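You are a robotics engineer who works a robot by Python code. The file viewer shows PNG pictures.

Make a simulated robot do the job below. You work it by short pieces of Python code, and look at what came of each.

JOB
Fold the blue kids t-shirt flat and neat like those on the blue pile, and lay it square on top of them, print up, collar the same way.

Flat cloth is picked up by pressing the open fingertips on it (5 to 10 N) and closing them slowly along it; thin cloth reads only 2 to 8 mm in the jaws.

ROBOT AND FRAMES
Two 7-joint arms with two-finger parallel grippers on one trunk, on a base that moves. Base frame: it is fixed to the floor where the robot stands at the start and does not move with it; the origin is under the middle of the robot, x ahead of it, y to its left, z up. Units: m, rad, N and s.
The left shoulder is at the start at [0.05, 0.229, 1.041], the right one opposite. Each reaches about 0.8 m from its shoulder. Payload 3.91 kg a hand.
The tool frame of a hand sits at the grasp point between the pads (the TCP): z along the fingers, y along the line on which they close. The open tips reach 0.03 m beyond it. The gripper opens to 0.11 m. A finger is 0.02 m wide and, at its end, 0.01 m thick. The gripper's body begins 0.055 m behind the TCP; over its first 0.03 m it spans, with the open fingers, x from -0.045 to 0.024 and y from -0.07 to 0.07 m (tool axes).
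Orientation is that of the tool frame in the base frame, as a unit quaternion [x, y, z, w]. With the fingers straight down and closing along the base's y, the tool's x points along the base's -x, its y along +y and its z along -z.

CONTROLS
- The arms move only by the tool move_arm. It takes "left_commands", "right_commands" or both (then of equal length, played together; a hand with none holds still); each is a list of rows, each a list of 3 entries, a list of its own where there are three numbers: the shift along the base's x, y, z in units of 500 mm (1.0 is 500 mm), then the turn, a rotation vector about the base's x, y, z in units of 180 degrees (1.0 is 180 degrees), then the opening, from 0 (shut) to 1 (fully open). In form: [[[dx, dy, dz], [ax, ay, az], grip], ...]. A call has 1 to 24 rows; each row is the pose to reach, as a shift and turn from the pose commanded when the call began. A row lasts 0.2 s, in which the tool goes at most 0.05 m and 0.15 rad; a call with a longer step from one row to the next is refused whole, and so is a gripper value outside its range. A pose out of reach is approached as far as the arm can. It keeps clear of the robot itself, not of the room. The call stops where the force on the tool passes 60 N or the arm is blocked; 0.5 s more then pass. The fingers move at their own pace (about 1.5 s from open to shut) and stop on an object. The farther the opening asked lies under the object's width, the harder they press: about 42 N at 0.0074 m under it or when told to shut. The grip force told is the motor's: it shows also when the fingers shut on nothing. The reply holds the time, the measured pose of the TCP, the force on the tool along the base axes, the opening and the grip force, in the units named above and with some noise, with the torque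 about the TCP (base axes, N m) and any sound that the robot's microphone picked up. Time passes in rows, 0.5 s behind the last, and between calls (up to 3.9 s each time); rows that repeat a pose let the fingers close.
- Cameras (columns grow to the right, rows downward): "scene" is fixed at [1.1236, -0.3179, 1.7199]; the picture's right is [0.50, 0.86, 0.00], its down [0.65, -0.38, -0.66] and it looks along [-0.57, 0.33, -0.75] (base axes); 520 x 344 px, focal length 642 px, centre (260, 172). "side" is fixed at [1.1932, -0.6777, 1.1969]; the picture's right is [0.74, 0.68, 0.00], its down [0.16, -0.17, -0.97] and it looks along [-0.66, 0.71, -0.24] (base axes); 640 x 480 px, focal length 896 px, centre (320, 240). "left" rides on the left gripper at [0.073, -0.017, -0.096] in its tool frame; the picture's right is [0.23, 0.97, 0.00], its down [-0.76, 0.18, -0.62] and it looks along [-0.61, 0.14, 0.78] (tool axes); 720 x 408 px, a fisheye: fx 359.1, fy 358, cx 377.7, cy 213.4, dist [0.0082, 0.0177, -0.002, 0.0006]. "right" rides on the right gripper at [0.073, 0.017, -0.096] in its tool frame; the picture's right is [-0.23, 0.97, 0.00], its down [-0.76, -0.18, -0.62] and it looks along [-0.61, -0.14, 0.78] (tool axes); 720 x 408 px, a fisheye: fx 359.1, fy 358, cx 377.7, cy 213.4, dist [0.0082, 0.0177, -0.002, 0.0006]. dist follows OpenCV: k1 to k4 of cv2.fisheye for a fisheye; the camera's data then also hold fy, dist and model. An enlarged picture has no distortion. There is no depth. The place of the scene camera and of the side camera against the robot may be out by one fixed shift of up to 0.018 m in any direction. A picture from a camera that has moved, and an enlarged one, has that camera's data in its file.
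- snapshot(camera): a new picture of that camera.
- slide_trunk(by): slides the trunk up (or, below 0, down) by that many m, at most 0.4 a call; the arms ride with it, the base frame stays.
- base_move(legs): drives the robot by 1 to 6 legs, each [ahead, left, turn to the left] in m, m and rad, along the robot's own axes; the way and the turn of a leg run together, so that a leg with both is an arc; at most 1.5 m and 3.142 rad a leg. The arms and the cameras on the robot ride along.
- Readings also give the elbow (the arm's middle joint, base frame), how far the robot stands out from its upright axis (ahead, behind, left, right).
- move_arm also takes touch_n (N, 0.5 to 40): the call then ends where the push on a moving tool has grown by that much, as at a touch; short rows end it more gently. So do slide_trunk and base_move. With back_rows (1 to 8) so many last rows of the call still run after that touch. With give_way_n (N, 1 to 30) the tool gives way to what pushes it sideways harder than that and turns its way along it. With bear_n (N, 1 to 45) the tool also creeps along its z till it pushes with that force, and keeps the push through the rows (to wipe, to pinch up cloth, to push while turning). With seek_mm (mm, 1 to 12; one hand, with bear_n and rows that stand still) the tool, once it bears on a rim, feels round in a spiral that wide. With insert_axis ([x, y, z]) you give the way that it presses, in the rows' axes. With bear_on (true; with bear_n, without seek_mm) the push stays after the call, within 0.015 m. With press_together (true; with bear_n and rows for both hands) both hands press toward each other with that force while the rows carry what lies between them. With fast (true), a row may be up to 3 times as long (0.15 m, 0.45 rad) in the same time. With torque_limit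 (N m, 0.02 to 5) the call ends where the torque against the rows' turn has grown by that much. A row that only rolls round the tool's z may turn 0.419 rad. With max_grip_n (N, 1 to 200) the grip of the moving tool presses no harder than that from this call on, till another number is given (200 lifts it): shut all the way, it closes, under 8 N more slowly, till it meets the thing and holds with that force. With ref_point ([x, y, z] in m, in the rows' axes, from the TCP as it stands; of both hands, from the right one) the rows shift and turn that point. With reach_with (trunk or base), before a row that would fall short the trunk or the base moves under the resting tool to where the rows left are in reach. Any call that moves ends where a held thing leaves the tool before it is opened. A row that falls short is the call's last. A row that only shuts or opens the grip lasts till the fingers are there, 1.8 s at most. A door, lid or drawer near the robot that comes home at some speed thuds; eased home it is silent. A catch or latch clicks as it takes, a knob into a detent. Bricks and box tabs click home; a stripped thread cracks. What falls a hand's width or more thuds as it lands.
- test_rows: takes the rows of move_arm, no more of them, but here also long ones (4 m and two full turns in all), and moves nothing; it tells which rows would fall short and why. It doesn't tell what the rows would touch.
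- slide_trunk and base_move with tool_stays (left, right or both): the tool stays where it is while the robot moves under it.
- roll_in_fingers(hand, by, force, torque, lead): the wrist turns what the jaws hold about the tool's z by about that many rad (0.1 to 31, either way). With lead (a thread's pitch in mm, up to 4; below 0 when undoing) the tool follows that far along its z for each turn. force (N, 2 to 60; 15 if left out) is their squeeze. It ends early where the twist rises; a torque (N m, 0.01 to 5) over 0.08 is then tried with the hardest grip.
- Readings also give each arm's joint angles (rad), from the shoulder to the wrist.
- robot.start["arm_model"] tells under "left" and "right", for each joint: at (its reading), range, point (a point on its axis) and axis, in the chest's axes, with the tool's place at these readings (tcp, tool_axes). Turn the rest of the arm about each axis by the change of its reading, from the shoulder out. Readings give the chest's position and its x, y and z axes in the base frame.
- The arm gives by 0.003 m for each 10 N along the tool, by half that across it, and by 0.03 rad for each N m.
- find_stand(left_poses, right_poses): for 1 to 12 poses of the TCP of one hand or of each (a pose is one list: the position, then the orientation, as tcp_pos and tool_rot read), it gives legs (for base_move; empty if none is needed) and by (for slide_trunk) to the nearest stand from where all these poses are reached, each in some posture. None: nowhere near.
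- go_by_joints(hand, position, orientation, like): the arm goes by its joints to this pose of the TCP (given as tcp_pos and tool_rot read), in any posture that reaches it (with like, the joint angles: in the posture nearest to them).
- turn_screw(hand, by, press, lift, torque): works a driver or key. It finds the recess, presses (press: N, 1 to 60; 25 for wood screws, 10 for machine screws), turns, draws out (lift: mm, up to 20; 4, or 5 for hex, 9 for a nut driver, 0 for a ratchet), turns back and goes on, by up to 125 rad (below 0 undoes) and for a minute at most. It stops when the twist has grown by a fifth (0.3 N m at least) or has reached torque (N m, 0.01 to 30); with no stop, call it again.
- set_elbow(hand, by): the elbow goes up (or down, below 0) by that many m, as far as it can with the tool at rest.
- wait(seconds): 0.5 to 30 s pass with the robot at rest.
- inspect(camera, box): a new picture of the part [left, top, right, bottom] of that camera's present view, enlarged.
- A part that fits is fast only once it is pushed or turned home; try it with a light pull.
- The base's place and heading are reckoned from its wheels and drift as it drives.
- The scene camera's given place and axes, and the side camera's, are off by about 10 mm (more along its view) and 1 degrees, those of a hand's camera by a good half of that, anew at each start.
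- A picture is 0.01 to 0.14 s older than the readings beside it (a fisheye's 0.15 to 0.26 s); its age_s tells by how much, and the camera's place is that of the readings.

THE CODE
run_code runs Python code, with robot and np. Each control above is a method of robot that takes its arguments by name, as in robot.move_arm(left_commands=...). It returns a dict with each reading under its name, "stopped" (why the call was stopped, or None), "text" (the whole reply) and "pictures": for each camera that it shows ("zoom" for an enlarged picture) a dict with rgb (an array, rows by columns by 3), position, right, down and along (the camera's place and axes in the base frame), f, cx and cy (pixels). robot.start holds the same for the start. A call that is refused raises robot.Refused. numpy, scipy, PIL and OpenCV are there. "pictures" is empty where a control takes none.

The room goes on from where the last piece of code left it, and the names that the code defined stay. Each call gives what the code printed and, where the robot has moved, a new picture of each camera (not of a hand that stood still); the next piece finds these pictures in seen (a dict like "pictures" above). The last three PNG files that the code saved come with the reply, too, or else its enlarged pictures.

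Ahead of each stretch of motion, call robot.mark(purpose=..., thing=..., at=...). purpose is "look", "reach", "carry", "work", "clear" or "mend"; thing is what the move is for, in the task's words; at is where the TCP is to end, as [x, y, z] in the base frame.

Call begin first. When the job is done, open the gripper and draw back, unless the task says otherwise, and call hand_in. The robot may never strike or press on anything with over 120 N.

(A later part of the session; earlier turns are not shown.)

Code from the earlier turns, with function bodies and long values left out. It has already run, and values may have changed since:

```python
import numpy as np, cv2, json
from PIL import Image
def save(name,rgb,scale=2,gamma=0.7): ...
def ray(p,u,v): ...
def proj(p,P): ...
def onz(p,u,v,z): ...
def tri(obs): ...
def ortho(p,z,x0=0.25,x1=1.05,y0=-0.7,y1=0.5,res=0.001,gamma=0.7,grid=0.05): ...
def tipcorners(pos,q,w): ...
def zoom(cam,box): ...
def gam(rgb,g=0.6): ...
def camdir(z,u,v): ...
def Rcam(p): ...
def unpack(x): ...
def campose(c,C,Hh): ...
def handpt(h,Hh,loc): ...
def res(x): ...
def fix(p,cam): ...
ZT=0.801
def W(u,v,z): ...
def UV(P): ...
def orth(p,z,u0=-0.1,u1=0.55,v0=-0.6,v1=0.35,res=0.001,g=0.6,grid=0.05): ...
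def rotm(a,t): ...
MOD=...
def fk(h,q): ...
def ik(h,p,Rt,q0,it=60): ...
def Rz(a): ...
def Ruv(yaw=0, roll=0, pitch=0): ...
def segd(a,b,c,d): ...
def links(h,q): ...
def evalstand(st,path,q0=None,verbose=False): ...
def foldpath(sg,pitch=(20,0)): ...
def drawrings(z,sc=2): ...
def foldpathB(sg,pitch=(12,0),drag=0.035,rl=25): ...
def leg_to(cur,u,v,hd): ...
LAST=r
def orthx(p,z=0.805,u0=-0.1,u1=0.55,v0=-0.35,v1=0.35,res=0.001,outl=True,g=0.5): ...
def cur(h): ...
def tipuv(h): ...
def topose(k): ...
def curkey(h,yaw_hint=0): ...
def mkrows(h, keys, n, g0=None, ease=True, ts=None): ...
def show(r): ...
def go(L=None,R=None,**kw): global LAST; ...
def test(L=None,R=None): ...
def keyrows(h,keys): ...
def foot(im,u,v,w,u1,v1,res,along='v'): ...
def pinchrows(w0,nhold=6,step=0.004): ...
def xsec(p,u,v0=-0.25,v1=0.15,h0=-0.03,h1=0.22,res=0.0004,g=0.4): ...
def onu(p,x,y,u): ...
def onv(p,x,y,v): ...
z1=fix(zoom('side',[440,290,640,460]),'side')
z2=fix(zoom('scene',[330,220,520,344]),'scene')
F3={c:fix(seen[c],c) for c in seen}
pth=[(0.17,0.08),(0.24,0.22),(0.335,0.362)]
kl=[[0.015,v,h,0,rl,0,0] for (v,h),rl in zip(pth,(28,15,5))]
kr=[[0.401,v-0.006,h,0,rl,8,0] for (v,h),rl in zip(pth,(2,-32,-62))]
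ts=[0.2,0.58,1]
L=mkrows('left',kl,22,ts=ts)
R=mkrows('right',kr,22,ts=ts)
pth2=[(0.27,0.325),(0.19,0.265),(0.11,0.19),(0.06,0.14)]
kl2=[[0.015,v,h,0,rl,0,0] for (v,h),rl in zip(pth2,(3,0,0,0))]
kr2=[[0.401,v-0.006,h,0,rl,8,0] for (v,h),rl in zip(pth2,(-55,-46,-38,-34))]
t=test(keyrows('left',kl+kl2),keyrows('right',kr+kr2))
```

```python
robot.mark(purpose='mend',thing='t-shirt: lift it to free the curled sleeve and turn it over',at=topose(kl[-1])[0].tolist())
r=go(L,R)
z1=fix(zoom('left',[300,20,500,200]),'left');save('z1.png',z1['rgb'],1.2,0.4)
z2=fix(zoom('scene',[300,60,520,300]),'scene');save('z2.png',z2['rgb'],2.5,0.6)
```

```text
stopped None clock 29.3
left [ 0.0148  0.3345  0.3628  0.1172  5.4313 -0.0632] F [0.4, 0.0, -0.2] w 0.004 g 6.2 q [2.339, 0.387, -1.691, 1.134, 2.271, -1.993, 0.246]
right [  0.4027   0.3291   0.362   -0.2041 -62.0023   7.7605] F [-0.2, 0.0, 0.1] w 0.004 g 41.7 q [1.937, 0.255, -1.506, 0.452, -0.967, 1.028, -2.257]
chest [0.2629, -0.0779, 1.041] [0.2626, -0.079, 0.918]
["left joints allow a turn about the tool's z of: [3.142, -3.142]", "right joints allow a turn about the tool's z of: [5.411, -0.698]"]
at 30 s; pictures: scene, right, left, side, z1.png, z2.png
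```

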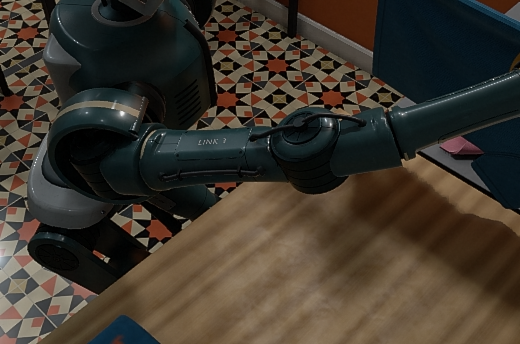

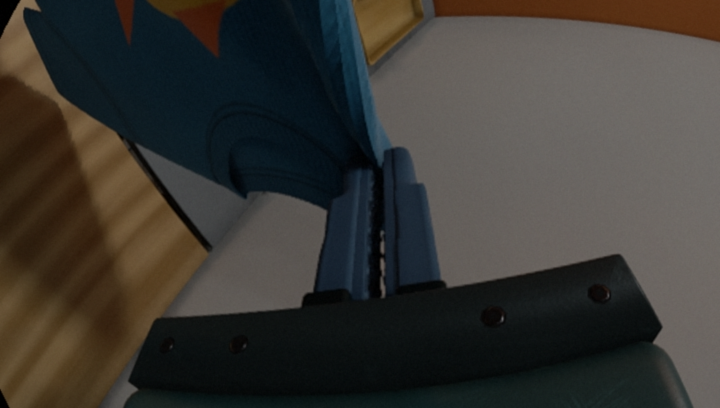

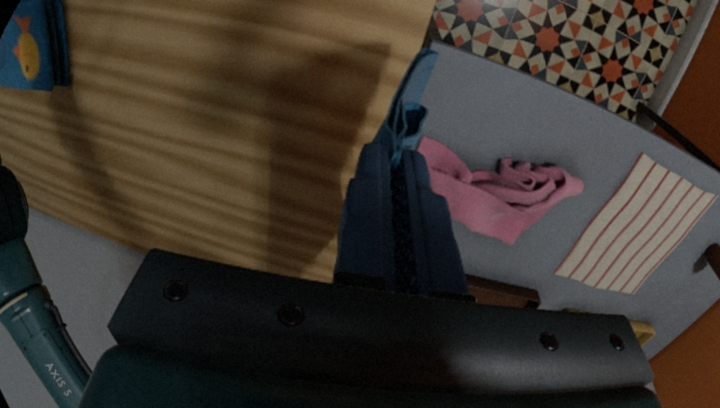

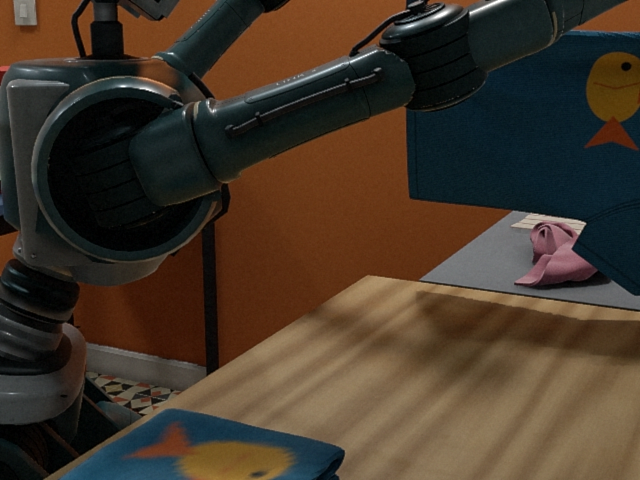

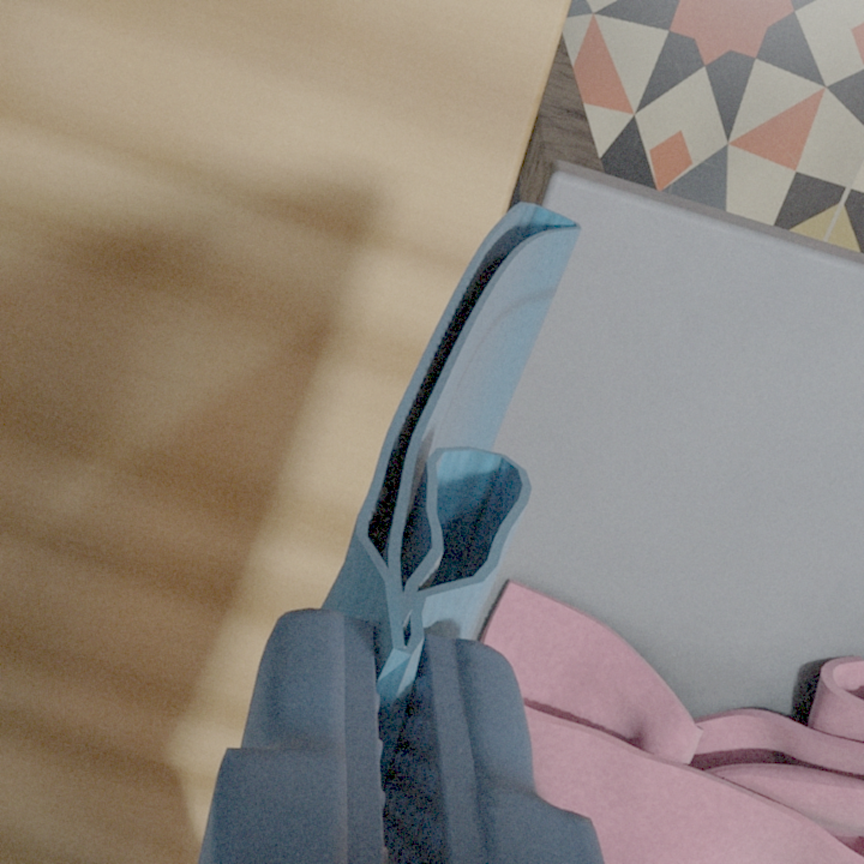

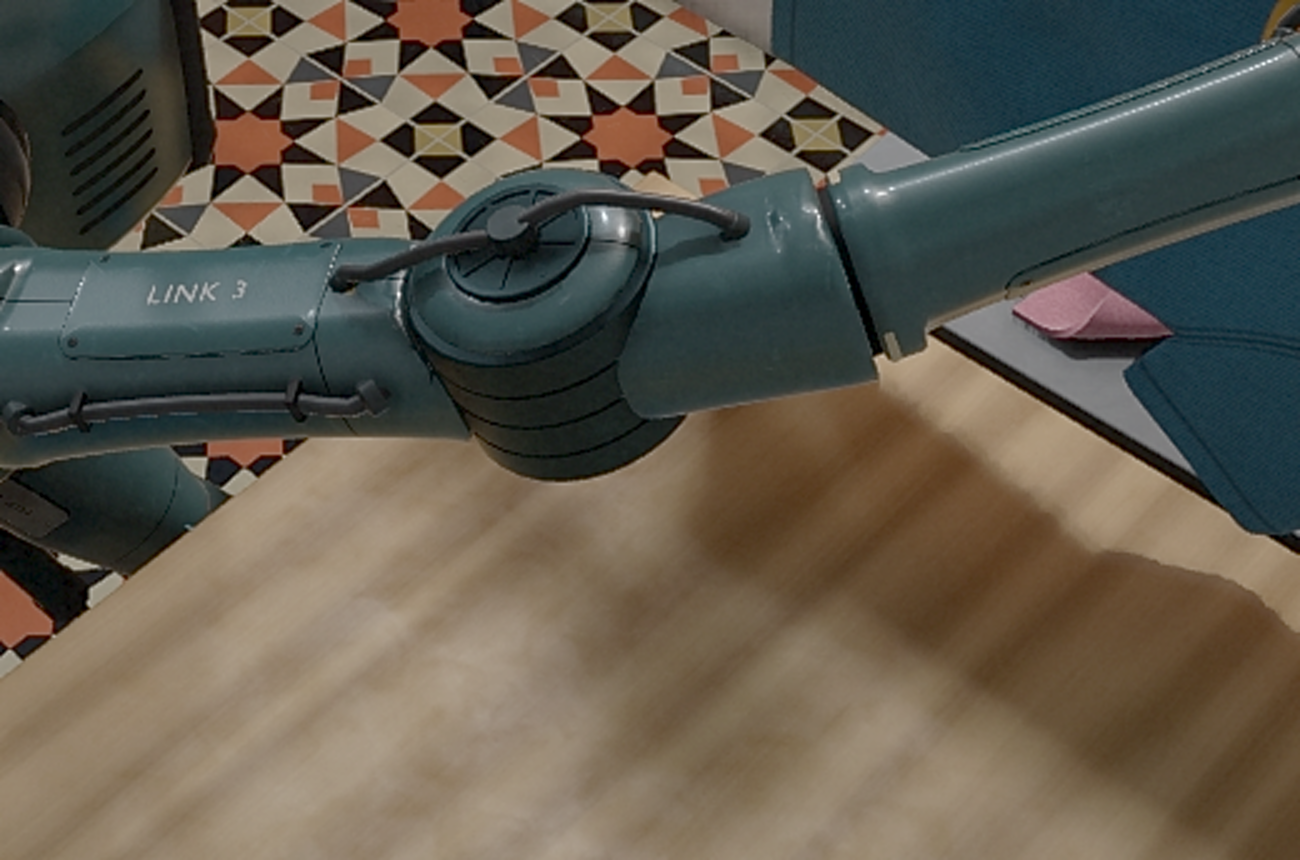

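```python
F4={c:fix(seen[c],c) for c in seen}
X,e=tri([(F4['side'],637,295),(z2,1255/2.5,533/2.5)]);print(UV(X)-[0,0,ZT],e)
X,e=tri([(F4['side'],572,249),(z2,1123/2.5,373/2.5)]);print(UV(X)-[0,0,ZT],e)
print(onu(F4['right'],26,10,0.335),onv(F4['side'],411,197,0.34))
```

```text
[0.3328 0.3254 0.0336] [0.0002, 0.0002]
[0.2463 0.3215 0.0862] [0.0005, 0.0005]
[0.335  0.1923 0.6033] [0.0109 0.34   0.1315]
at 30 s; pictures: none, as the robot has not moved
```

```python
def qnow(): return {h:np.array(LAST[h+'_joint angles']) for h in MOD}
def K2path(kl,kr): return [{'left':((a[0],a[1],ZT+a[2]),Ruv(*a[3:6])),'right':((b[0],b[1],ZT+b[2]),Ruv(*b[3:6]))} for a,b in zip(kl,kr)]
pth3=[(0.06,0.145),(-0.01,0.075),(-0.06,0.03),(-0.085,0.012)]
kl3=[[0.015,v,h,0,rl,0,0] for (v,h),rl in zip(pth3,(0,-12,-20,-24))]
kr3=[[0.402,v-0.006,h,0,rl,8,0] for (v,h),rl in zip(pth3,(-36,-35,-35,-35))]
for hd in (20,28,37):
    for v in (-0.12,-0.16,-0.2,-0.24):
        print(hd,v,evalstand((-0.268,v,hd,1.04),K2path(kl3,kr3),qnow())[0])
```

```text
20 -0.12 [0.    0.825 0.113 0.187 0.28 ]
20 -0.16 [0.    0.621 0.231 0.214 0.282]
20 -0.2 [0.002 0.131 0.096 0.241 0.284]
20 -0.24 [0.318 0.065 0.03  0.082 0.291]
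28 -0.12 [0.013 1.084 0.03  0.181 0.276]
28 -0.16 [0.    0.949 0.114 0.2   0.277]
28 -0.2 [0.    0.765 0.232 0.23  0.282]
28 -0.24 [0.    0.464 0.351 0.259 0.291]
37 -0.12 [0.071 1.304 0.03  0.184 0.273]
37 -0.16 [0.018 1.2   0.03  0.188 0.275]
37 -0.2 [0.    1.068 0.101 0.205 0.277]
37 -0.24 [0.    0.898 0.215 0.239 0.287]
at 30 s; pictures: none, as the robot has not moved
```

```python
pth2=[(0.312,0.336),(0.25,0.316),(0.19,0.274),(0.11,0.196),(0.06,0.147)]
kl2=[[0.015,v,h,0,rl,0,0] for (v,h),rl in zip(pth2,(4,3,1,0,0))]
kr2=[[0.402,v-0.006,h,0,rl,8,0] for (v,h),rl in zip(pth2,(-60,-54,-47,-39,-36))]
ts=[0.12,0.32,0.52,0.81,1]
L=mkrows('left',kl2,21,ts=ts);R=mkrows('right',kr2,21,ts=ts)
t=test(L,R)
if 'every row is in reach' in t:
    robot.mark(purpose='work',thing='lay the t-shirt print down with its first side folded over',at=topose(kl2[-1])[0].tolist())
    r=go(L,R)
    z1=fix(zoom('left',[330,40,640,300]),'left');save('z1.png',z1['rgb'],1.5,0.4)
    z2=fix(zoom('scene',[300,140,520,344]),'scene');save('z2.png',z2['rgb'],2.2,0.6)
```

```text
every row is in reach
stopped None clock 34.9
left [ 0.0151  0.0597  0.1461  0.0982 -0.0977  0.1294] F [0.4, -0.2, 0.3] w 0.004 g 7.1 q [2.279, -0.047, -1.735, 1.772, 2.251, -1.286, 1.019]
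right [  0.4014   0.0546   0.1465   0.1027 -36.1678   8.1393] F [-0.4, -0.2, 0.1] w 0.0038 g 42.5 q [1.923, 1.117, -1.799, 1.473, -1.192, 1.072, -2.161]
chest [0.2628, -0.0779, 1.0408] [0.2626, -0.0789, 0.918]
["left joints allow a turn about the tool's z of: [4.189, -2.094]", "right joints allow a turn about the tool's z of: [5.411, -0.873]"]
at 35 s; pictures: scene, right, left, side, z1.png, z2.png
```

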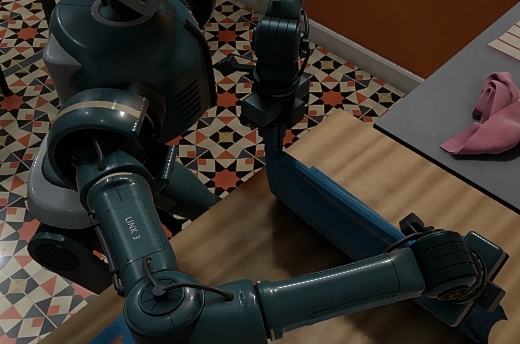

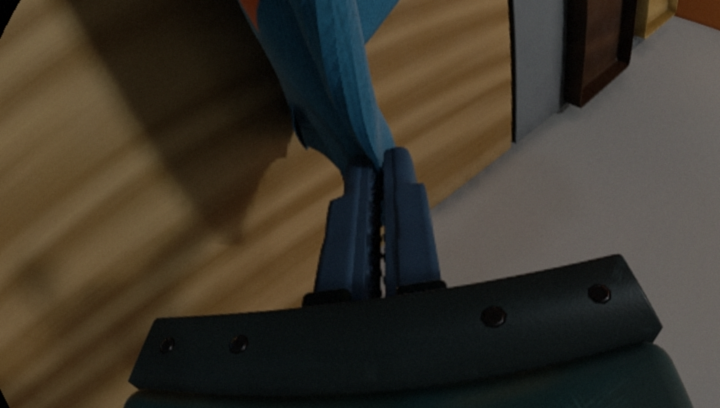

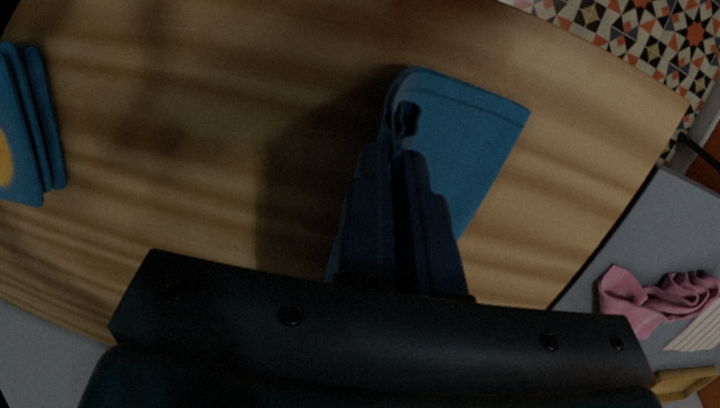

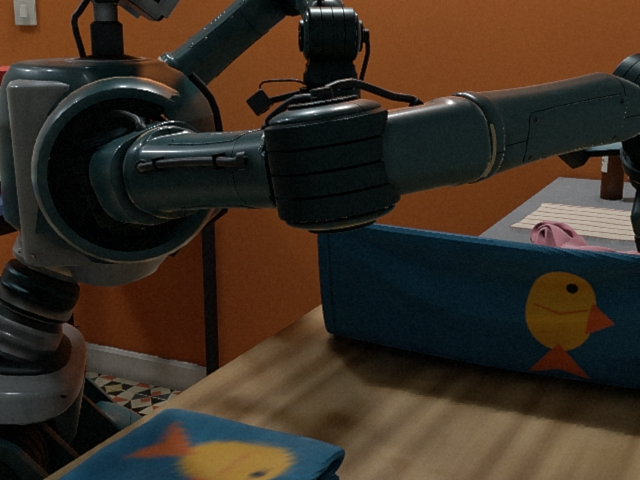

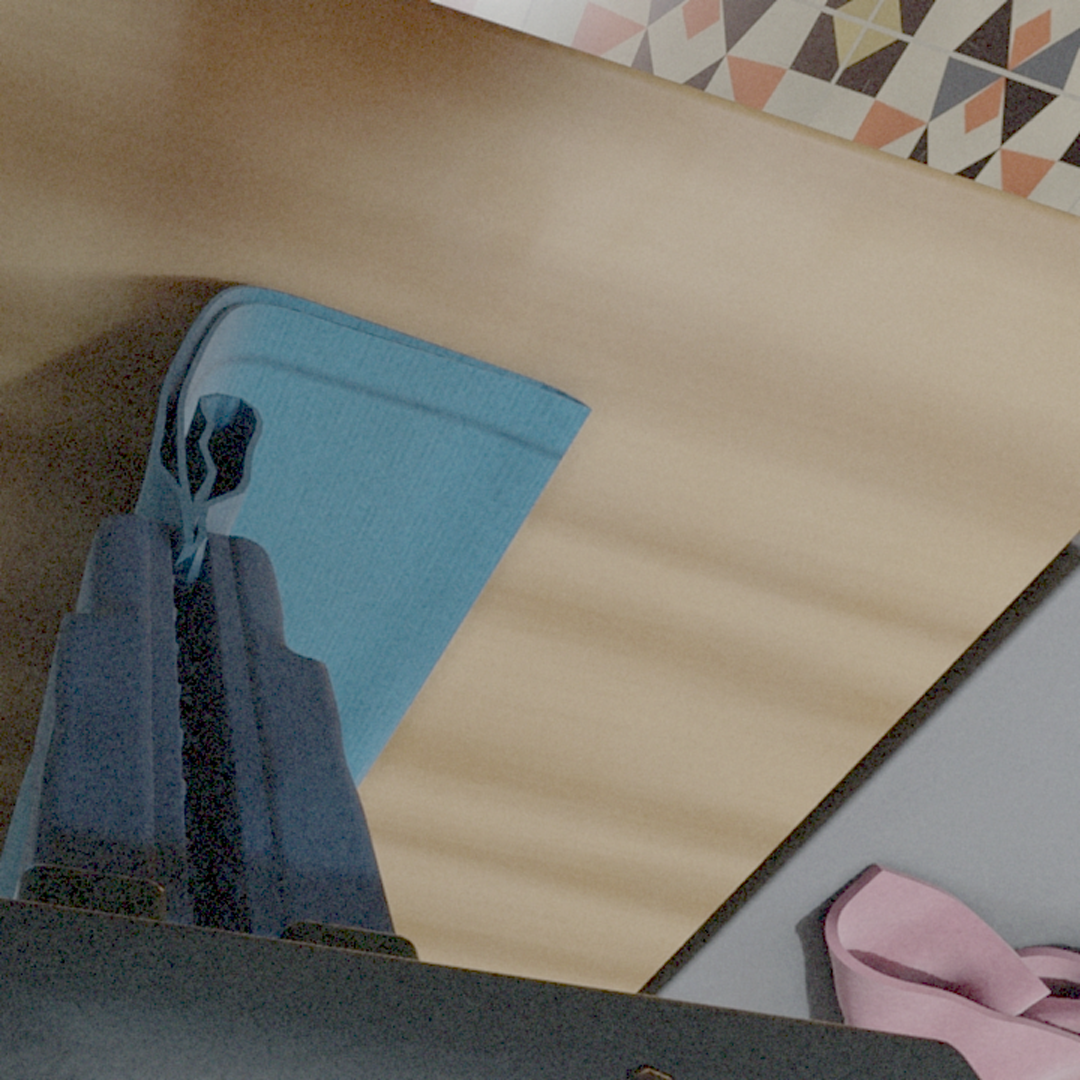

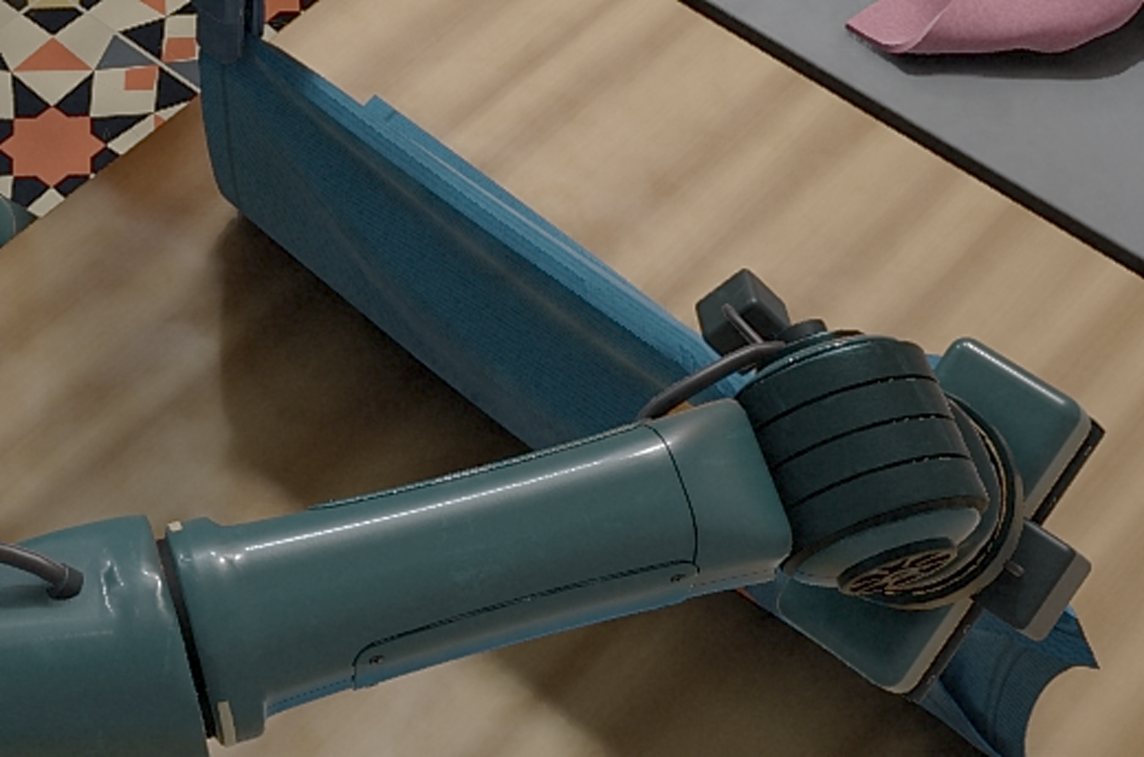

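```python
leg=leg_to(LAST['robot x, y, heading'],-0.270,-0.158,22);print(leg)
r=robot.base_move(legs=[leg],tool_stays='both');LAST=r;show(r)
pth3=[(-0.008,0.08),(-0.058,0.034),(-0.086,0.012)]
kl3=[[0.015,v,h,0,rl,0,0] for (v,h),rl in zip(pth3,(-14,-24,-30))]
kr3=[[0.402,v-0.006,h,0,rl,8,0] for (v,h),rl in zip(pth3,(-36,-36,-36))]
ts=[0.47,0.8,1]
L=mkrows('left',kl3,14,ts=ts);R=mkrows('right',kr3,14,ts=ts)
t=test(L,R)
```

```text
[-0.06708204051293, -0.11140186254605557, -0.2547748842421548]
stopped None clock 38.8
left [0.0119 0.0667 0.1464 0.2115 0.0315 0.227 ] F [0.5, -0.4, 0.1] w 0.004 g 6.6 q [2.313, 0.56, -1.941, 2.065, 2.15, -1.356, 0.934]
right [  0.3985   0.0644   0.1473   0.5848 -35.9747   7.8261] F [-0.5, -0.3, -0.1] w 0.0038 g 41.7 q [1.761, 0.237, -1.7, 0.723, -1.079, 1.086, -2.297]
chest [0.2927, -0.2005, 1.0412] [0.2938, -0.1967, 0.671]
every row is in reach
at 39 s; pictures: scene, right, left, side
```

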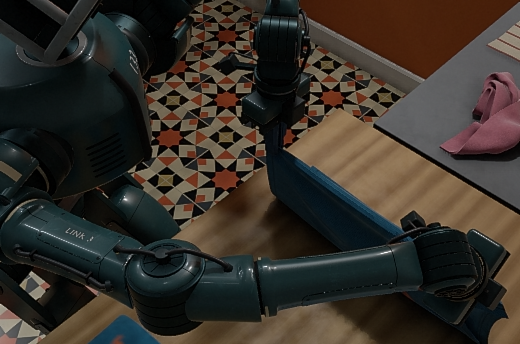

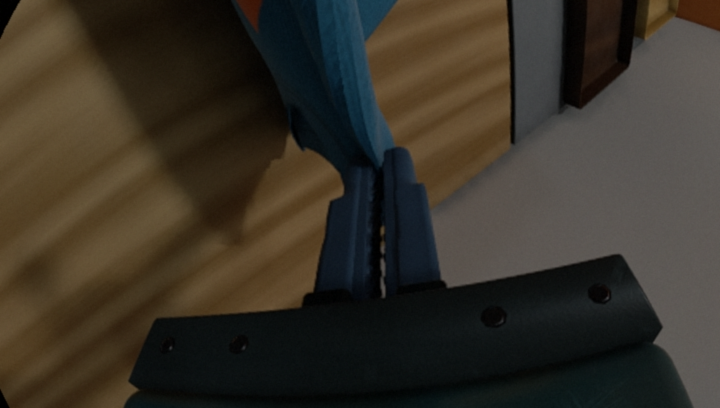

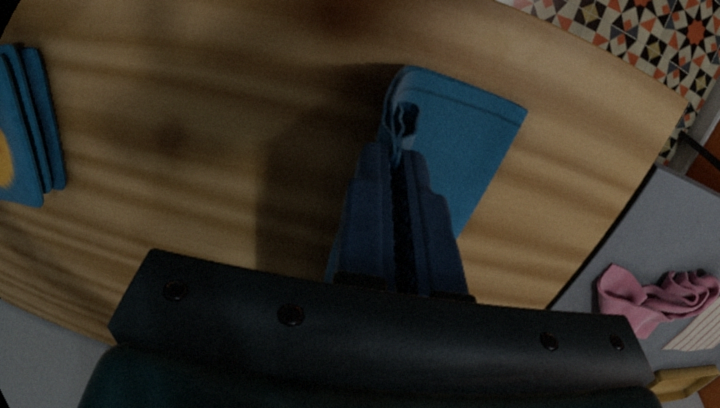

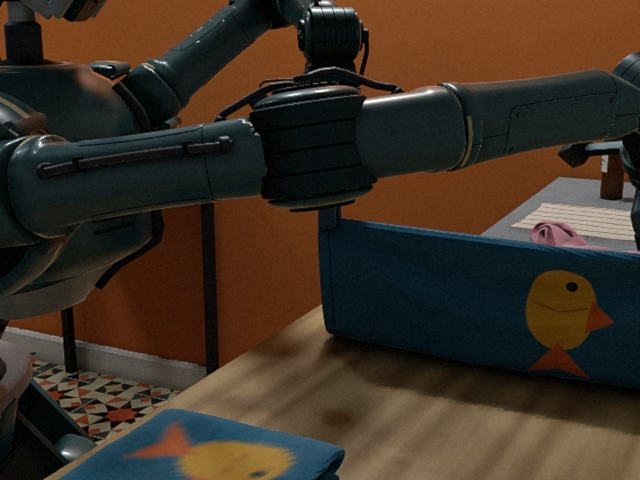

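```python
pth3=[(-0.002,0.08),(-0.052,0.034),(-0.080,0.012)]
kl3=[[0.012,v,h,0,rl,0,0] for (v,h),rl in zip(pth3,(-14,-25,-32))]
kr3=[[0.3987,v-0.002,h,0,rl,8,0] for (v,h),rl in zip(pth3,(-36,-36,-36))]
L=mkrows('left',kl3,14,ts=ts);R=mkrows('right',kr3,14,ts=ts)
t=test(L,R)
if 'every row is in reach' in t:
    robot.mark(purpose='work',thing='lay the t-shirt print down with its first side folded over',at=topose(kl3[-1])[0].tolist())
    r=go(L,R)
    z1=fix(zoom('left',[330,40,640,300]),'left');save('z1.png',z1['rgb'],1.5,0.4)
    z2=fix(zoom('side',[250,290,640,480]),'side');save('z2.png',z2['rgb'],2,0.6)
```

```text
every row is in reach
stopped None clock 42.6
left [  0.0124  -0.0801   0.0121  -0.1843 -32.0041   0.0963] F [0.3, 0.2, 0.2] w 0.004 g 6.5 q [2.044, -0.379, -1.976, 1.728, 1.95, -1.525, 1.499]
right [  0.3989  -0.0818   0.0123  -0.1172 -35.9362   7.9315] F [-0.2, 0.0, 0.2] w 0.0038 g 41.9 q [1.566, 0.712, -1.74, 1.199, -1.15, 0.855, -2.381]
chest [0.2926, -0.2005, 1.0416] [0.2938, -0.1967, 0.671]
["left joints allow a turn about the tool's z of: [4.538, -0.175]", "right joints allow a turn about the tool's z of: [5.76, -0.524]"]
at 43 s; pictures: scene, right, left, side, z1.png, z2.png
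```

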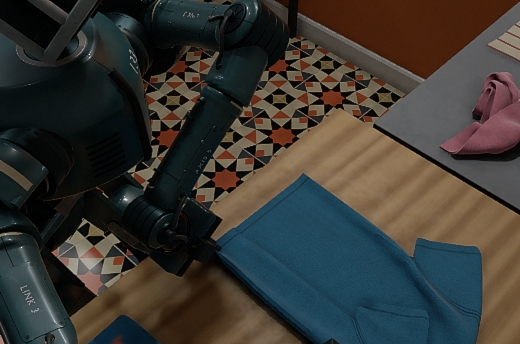

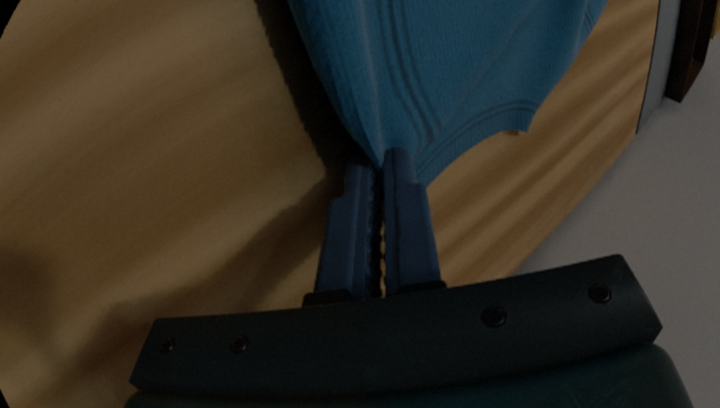

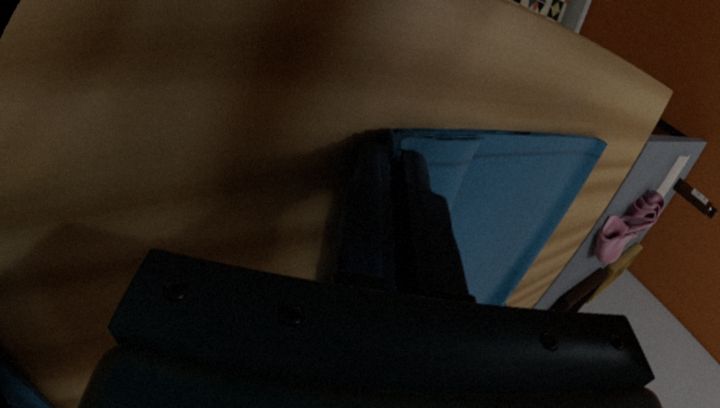

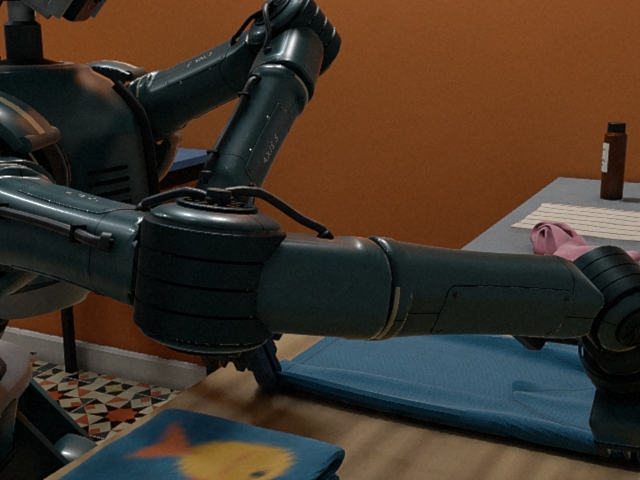

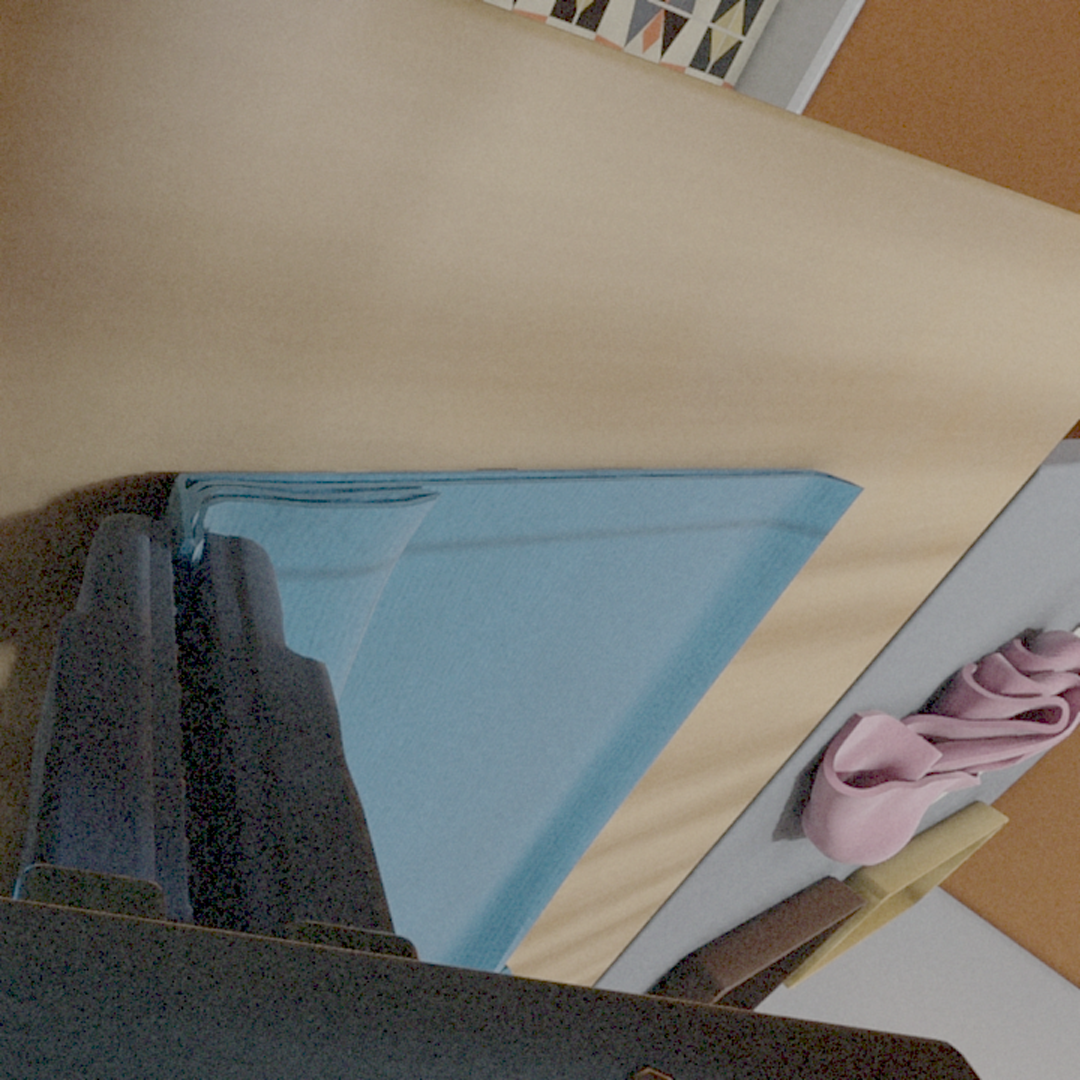

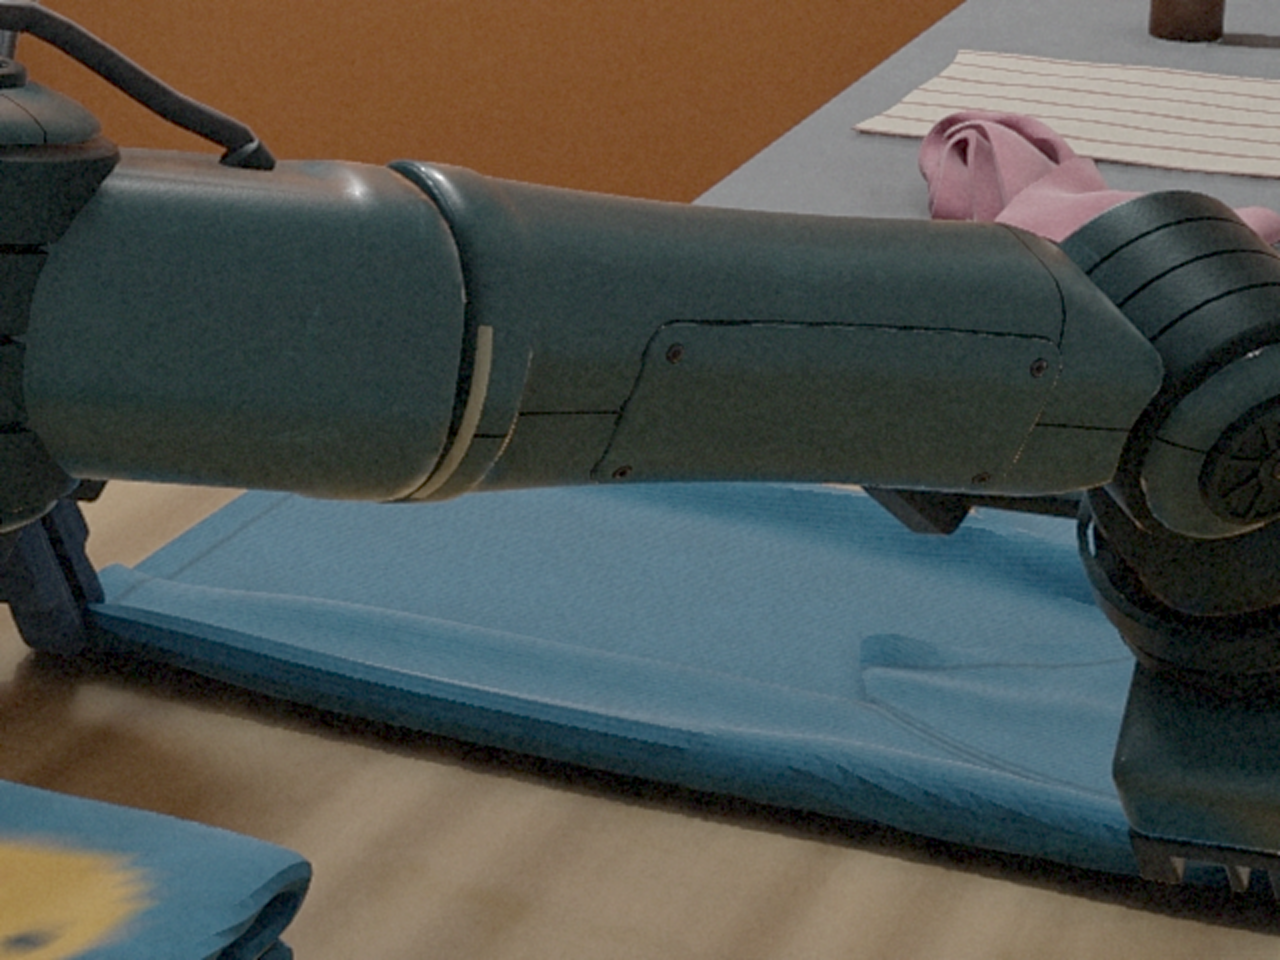

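```python
def hold(w,n=1): return [[[0,0,0],[0,0,0],float(w/0.11)] for _ in range(n)]
kl=[[0.012,-0.103,0.042,0,-32,0,0.02],[0.03,-0.04,0.11,8,-15,0,0.028],[0.111,0.233,0.15,32,0,0,0.036]]
kr=[[0.395,-0.107,0.042,0,-36,8,0.02],[0.33,-0.12,0.11,8,-20,5,0.028],[0.016,-0.064,0.15,32,0,0,0.036]]
ts=[0.22,0.45,1]
L=hold(0.016)+mkrows('left',kl,19,g0=0.016,ts=ts);R=hold(0.016)+mkrows('right',kr,19,g0=0.016,ts=ts)
t=test(L,R)
if 'every row is in reach' in t:
    robot.mark(purpose='clear',thing='t-shirt, first side fold',at=topose(kl[-1])[0].tolist())
    r=go(L,R)
```

```text
every row is in reach
stopped None clock 47.4
left [ 0.1103  0.2336  0.1497 32.0068  0.1613 -0.3243] F [0.1, -0.4, 0.1] w 0.0356 g 0.0 q [2.019, 0.691, -1.822, 1.518, 1.915, -1.637, 0.96]
right [ 0.0155 -0.0641  0.1495 31.7969  0.1135  0.0158] F [-0.1, -0.1, 0.3] w 0.0358 g 0.0 q [2.173, 0.379, -1.688, 2.072, -1.023, 1.417, -1.688]
chest [0.2928, -0.2006, 1.041] [0.2938, -0.1968, 0.671]
["left joints allow a turn about the tool's z of: [4.014, -2.094]", "right joints allow a turn about the tool's z of: [5.411, -1.396]"]
at 47 s; pictures: scene, right, left, side
```

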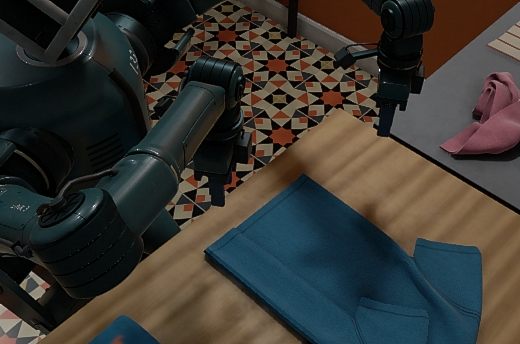

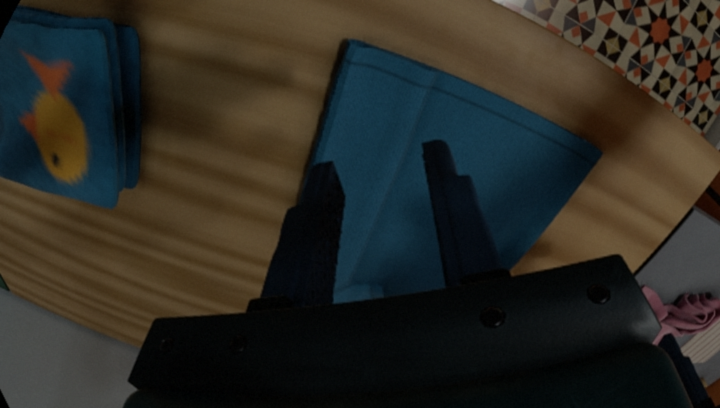

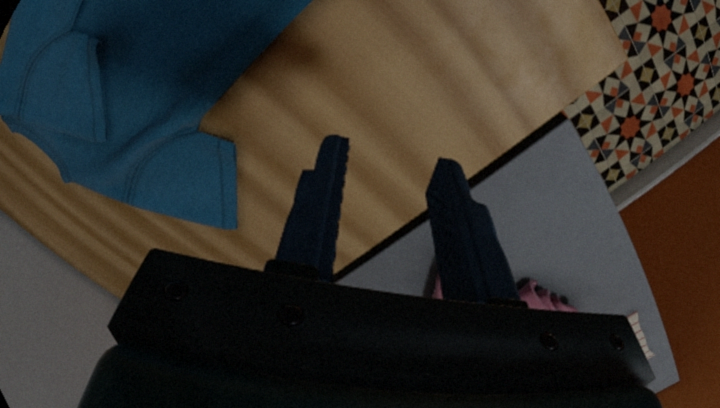

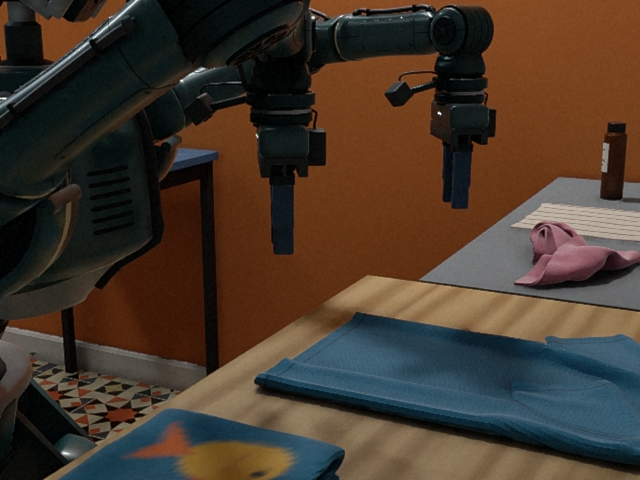

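```python
F5={c:fix(seen[c],c) for c in seen}
zs=fix(zoom('scene',[190,150,500,344]),'scene')
kw=dict(u0=-0.08,u1=0.5,v0=-0.2,v1=0.32,res=0.0008,g=0.5)
Image.fromarray(np.vstack([np.hstack([orth(zs,0.807,**kw),orth(F5['left'],0.807,**kw)]),np.hstack([orth(F5['side'],0.807,**kw),orth(F5['right'],0.807,**kw)])])).save('o1.png')
z2=fix(zoom('side',[240,290,640,480]),'side');save('z2.png',z2['rgb'],2,0.6)
z1=fix(zoom('right',[300,20,460,120]),'right');save('z1.png',z1['rgb'],1.2,0.45)
```

```text
at 47 s; pictures: o1.png, z2.png, z1.png
```

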